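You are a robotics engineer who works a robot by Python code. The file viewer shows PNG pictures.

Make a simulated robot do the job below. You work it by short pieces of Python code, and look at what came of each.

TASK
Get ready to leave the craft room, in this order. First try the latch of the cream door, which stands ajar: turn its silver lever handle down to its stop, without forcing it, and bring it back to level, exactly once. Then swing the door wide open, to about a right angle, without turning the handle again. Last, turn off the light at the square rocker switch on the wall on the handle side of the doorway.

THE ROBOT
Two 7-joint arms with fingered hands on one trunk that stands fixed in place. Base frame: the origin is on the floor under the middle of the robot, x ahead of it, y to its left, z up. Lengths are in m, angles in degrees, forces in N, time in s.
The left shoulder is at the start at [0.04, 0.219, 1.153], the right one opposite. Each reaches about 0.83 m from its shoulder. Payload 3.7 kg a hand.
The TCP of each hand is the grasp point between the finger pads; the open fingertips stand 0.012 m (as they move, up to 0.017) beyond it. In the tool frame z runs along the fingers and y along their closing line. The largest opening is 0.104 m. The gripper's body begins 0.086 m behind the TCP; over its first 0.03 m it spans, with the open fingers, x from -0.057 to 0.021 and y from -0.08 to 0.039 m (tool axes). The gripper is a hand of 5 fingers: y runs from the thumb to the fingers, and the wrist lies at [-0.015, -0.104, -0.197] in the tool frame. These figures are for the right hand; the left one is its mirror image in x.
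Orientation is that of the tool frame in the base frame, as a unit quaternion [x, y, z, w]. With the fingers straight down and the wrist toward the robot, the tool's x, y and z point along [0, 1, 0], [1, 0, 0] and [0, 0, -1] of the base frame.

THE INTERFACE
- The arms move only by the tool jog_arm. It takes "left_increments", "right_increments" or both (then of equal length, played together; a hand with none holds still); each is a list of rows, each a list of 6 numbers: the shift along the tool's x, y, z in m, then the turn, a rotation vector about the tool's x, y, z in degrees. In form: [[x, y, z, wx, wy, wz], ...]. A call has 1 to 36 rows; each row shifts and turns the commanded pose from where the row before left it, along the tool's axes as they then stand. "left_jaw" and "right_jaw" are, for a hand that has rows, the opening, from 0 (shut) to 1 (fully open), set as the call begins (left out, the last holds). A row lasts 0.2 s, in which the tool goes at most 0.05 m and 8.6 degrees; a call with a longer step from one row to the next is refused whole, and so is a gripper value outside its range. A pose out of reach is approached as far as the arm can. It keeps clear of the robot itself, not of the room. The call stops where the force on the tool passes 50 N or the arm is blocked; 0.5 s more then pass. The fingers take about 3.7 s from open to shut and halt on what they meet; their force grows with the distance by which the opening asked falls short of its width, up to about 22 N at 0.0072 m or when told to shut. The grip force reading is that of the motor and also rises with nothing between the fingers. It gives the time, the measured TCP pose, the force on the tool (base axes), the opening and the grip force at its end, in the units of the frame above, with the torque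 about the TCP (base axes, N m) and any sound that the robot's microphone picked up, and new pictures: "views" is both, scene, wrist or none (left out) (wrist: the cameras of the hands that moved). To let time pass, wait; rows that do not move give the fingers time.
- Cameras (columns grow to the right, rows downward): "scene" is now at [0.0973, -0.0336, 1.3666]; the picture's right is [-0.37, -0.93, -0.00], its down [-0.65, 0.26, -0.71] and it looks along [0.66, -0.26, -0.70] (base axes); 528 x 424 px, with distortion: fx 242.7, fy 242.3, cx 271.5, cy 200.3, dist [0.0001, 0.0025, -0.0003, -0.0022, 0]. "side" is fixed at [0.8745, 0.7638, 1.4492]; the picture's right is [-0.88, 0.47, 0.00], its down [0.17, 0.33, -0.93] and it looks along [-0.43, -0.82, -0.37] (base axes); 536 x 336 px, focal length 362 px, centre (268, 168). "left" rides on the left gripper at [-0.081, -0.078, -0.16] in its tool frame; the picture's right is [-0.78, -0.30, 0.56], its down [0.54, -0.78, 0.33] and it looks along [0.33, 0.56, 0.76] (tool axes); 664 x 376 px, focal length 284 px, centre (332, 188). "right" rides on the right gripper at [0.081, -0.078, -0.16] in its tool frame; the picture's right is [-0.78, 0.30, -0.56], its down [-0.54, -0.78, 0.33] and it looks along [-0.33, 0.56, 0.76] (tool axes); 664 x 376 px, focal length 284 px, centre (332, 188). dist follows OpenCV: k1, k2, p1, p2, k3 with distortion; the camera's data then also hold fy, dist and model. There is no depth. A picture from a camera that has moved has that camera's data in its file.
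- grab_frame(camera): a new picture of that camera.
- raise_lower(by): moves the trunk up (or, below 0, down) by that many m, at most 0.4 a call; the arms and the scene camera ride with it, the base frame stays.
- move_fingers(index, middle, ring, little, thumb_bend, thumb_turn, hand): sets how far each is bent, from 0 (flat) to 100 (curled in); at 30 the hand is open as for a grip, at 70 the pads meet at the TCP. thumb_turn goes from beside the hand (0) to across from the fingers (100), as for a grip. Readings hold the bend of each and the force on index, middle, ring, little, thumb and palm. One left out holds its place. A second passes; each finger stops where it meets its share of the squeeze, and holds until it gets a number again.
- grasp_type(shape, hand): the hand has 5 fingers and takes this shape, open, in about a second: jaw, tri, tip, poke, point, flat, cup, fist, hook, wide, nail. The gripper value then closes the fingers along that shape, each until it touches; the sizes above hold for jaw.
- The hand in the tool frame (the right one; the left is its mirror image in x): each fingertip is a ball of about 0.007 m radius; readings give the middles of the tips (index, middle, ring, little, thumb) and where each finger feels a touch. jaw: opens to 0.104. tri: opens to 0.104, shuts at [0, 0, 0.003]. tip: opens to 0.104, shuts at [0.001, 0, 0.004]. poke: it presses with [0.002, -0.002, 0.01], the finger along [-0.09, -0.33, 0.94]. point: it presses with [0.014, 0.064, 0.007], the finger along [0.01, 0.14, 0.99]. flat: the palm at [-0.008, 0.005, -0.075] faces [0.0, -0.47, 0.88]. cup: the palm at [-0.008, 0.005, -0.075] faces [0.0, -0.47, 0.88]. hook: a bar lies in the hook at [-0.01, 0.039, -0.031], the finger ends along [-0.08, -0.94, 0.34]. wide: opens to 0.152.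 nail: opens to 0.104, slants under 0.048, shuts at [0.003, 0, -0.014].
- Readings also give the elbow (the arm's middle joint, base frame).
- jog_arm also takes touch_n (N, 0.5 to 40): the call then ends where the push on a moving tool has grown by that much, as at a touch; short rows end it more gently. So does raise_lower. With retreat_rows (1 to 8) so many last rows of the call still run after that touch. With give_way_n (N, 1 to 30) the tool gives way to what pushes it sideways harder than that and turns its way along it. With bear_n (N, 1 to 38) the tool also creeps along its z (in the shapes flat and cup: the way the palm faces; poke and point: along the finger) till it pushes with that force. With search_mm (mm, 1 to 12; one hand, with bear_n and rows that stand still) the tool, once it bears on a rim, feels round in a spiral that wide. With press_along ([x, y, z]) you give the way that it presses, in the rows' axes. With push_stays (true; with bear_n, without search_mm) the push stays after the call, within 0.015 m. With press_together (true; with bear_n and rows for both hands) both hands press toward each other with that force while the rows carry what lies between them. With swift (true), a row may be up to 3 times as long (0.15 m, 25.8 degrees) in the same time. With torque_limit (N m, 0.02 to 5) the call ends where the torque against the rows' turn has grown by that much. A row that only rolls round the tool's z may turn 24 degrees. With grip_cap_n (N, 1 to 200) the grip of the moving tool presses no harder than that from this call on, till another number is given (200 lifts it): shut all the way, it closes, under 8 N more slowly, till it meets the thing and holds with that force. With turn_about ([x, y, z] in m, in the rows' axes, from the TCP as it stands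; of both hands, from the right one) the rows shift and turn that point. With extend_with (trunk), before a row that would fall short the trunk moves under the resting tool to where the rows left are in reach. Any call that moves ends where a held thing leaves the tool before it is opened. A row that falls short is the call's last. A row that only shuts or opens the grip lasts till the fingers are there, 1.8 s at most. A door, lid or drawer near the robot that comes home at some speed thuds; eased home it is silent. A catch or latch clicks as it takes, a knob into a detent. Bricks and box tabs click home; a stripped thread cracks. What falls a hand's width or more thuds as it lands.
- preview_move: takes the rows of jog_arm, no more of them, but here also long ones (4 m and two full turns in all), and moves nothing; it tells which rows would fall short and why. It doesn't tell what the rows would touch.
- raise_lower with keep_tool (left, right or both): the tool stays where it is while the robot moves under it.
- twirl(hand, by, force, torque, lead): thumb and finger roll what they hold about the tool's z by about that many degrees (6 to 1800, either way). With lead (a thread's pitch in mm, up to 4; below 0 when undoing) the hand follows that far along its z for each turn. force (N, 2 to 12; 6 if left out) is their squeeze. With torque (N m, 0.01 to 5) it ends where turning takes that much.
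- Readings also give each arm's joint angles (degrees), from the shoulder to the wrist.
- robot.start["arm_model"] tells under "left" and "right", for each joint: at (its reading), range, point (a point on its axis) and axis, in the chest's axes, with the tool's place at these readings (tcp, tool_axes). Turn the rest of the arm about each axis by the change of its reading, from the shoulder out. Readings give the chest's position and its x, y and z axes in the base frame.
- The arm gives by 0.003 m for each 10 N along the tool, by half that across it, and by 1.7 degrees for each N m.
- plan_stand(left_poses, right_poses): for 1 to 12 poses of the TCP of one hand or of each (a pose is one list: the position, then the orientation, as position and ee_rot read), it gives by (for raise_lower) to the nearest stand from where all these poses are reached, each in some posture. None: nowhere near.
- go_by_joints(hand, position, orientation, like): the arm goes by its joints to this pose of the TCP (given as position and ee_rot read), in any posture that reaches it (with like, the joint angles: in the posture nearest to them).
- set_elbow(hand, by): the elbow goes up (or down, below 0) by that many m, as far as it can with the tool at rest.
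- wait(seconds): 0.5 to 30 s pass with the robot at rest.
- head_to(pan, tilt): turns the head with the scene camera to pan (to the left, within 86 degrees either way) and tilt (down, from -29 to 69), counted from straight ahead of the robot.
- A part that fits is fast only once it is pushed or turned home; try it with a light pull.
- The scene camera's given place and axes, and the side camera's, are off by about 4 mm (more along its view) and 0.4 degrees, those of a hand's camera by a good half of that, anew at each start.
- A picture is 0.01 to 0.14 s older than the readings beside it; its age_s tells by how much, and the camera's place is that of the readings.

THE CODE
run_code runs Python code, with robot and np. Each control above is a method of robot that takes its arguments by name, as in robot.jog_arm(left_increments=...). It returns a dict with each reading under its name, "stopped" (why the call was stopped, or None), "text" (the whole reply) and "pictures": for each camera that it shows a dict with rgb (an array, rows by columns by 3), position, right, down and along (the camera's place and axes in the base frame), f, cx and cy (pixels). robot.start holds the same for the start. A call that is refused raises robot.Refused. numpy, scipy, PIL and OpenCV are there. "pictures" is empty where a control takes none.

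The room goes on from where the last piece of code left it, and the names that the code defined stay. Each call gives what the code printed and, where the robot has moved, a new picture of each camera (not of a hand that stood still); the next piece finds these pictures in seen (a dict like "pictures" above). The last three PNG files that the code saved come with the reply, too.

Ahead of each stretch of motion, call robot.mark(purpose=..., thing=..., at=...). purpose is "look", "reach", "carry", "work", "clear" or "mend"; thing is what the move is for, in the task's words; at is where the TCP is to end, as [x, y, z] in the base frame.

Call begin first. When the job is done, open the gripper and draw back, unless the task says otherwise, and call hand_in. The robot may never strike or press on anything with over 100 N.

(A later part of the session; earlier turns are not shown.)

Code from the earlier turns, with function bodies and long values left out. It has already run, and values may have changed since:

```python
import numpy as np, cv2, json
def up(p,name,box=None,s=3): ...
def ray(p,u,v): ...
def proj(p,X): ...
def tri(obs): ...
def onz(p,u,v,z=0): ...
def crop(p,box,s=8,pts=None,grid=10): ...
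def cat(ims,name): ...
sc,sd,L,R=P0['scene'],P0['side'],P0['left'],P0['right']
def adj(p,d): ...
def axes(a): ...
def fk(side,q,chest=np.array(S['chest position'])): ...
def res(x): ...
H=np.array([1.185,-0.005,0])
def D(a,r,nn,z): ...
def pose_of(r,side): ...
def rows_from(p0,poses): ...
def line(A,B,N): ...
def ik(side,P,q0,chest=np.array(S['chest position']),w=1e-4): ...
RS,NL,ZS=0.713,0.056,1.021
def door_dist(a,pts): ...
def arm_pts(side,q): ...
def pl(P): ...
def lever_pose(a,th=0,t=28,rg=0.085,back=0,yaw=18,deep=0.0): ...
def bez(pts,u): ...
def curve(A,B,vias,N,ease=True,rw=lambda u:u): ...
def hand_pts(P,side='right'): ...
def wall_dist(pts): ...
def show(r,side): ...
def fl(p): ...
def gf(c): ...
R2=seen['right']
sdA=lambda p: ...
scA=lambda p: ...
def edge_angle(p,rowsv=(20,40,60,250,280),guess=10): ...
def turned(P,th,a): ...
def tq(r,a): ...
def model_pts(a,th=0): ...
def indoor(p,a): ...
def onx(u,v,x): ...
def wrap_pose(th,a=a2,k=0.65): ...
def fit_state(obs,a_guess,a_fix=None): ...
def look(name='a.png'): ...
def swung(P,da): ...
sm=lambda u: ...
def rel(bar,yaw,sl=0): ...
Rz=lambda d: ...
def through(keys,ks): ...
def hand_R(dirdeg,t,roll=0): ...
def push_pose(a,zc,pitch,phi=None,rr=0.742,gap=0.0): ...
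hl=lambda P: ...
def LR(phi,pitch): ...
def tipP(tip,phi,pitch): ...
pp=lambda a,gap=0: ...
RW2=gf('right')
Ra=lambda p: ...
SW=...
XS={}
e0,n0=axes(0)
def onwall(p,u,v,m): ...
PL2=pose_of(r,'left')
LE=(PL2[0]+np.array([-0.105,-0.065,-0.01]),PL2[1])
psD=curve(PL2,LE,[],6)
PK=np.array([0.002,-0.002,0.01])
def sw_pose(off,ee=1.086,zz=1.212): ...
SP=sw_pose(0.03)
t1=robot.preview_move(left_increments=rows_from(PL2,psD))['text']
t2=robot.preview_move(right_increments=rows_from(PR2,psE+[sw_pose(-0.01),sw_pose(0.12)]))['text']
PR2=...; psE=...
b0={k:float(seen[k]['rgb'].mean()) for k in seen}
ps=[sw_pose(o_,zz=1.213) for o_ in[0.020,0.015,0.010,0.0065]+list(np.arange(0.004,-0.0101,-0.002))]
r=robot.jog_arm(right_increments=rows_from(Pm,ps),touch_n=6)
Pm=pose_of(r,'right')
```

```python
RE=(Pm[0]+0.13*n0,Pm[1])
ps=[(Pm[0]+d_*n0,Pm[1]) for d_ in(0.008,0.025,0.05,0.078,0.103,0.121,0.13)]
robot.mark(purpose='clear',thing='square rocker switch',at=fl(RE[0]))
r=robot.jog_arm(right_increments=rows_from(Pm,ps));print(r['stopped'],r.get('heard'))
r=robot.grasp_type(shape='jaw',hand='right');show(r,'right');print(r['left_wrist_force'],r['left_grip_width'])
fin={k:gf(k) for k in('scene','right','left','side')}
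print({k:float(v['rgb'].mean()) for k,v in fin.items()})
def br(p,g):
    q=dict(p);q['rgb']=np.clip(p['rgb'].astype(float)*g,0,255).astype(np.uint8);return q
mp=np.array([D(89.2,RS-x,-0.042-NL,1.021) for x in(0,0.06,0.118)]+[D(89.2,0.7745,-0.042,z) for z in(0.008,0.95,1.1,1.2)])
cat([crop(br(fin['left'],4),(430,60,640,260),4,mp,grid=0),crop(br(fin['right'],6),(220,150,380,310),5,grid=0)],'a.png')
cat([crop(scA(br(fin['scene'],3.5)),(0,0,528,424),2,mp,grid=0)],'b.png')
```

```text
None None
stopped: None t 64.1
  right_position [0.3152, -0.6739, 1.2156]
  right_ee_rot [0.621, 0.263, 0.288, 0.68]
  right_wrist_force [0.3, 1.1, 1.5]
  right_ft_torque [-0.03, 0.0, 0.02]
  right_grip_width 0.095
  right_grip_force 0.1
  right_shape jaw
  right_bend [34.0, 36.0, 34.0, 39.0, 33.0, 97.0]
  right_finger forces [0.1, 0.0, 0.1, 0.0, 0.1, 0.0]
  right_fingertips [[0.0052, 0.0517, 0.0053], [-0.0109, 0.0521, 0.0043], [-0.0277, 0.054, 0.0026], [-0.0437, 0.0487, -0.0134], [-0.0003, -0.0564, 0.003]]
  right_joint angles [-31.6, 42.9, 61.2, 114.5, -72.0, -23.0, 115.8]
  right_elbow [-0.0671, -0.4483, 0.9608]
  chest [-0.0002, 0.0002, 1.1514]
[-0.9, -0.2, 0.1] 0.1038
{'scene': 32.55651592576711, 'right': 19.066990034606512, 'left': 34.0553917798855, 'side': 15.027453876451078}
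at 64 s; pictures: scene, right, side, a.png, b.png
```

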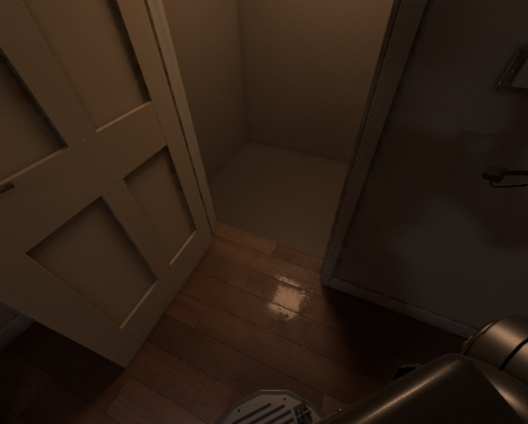

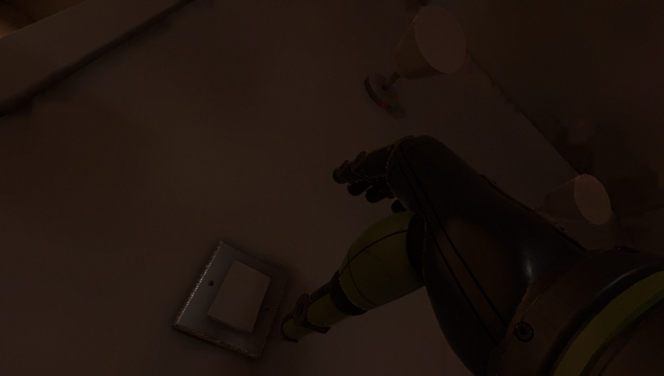

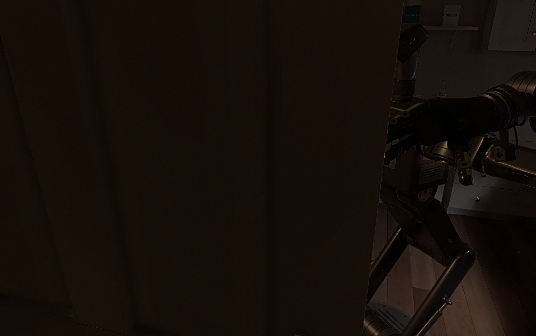

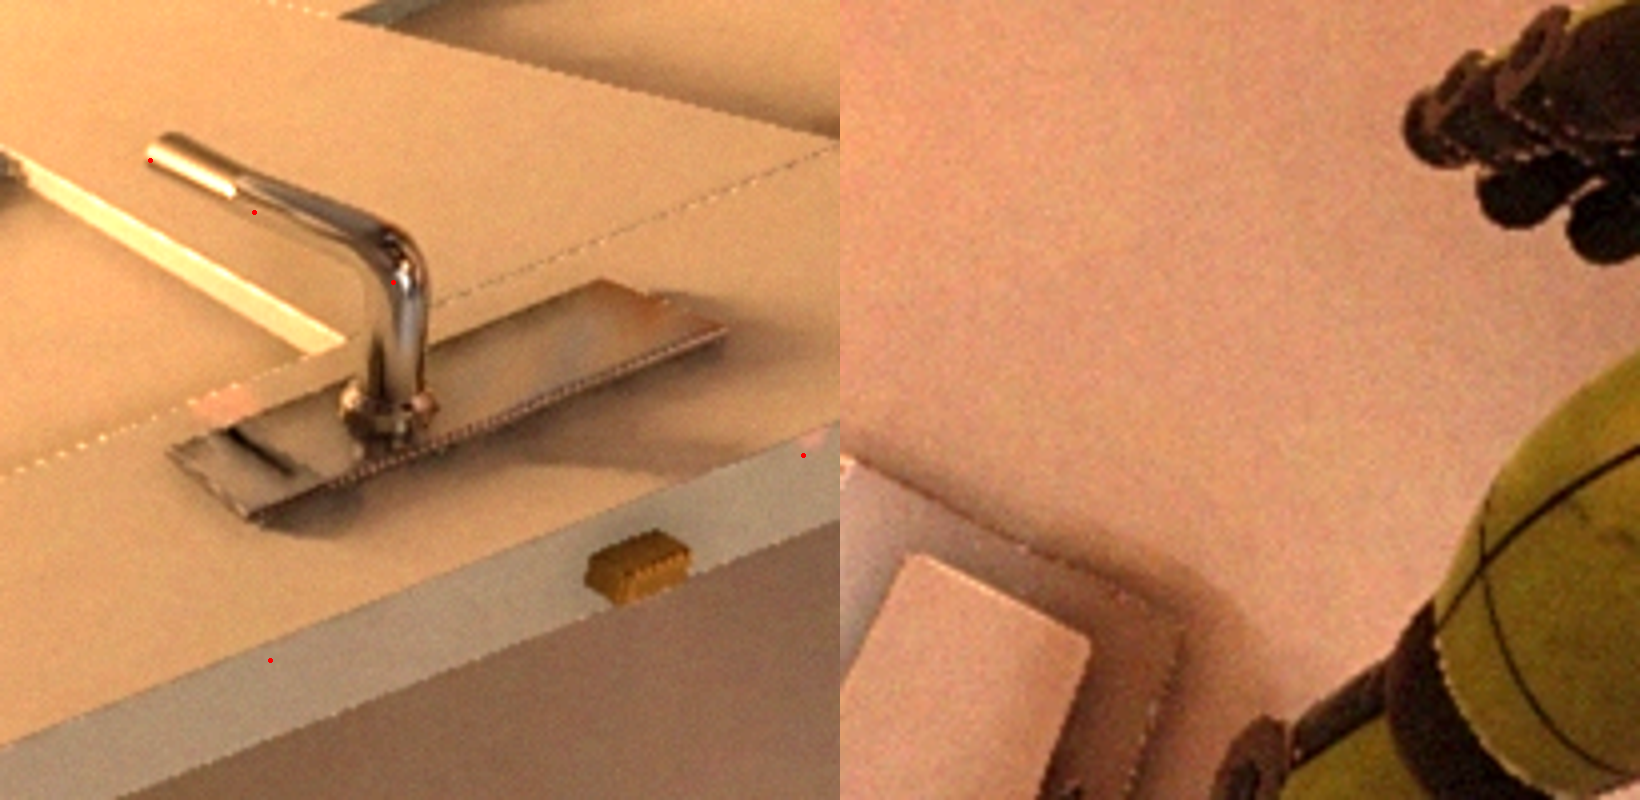

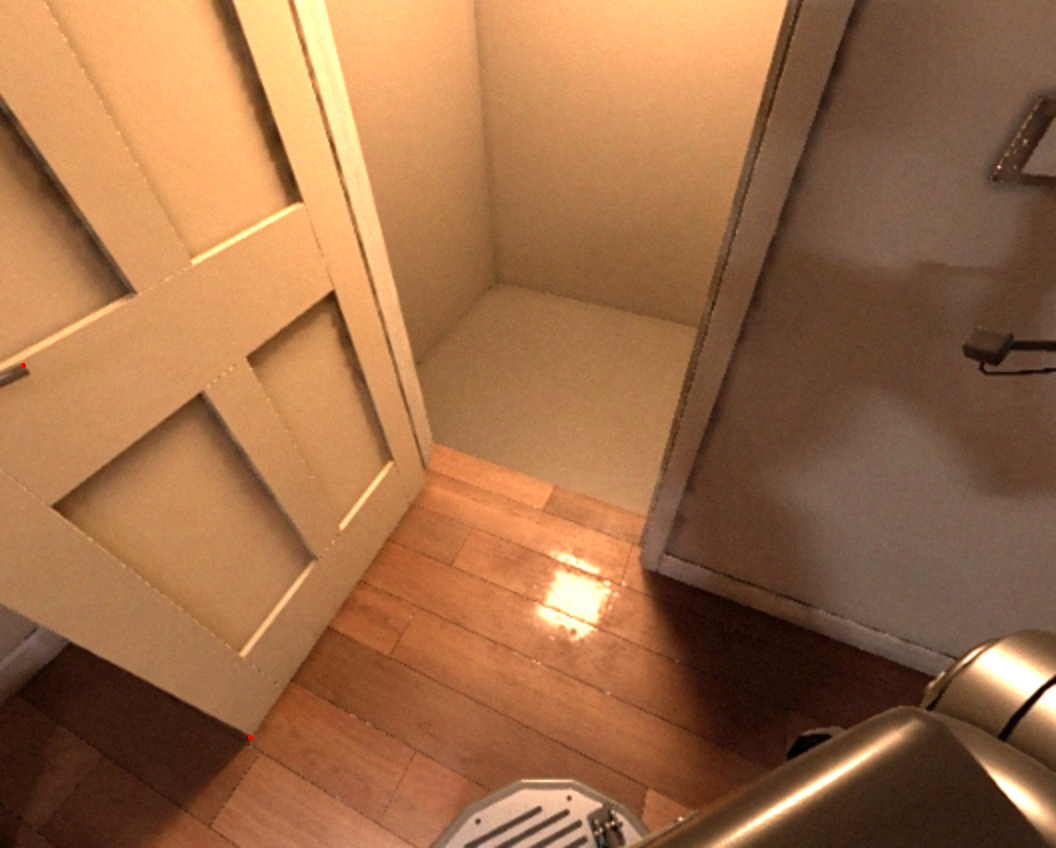

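Request:
hand_in()

```text
Handed in.
```

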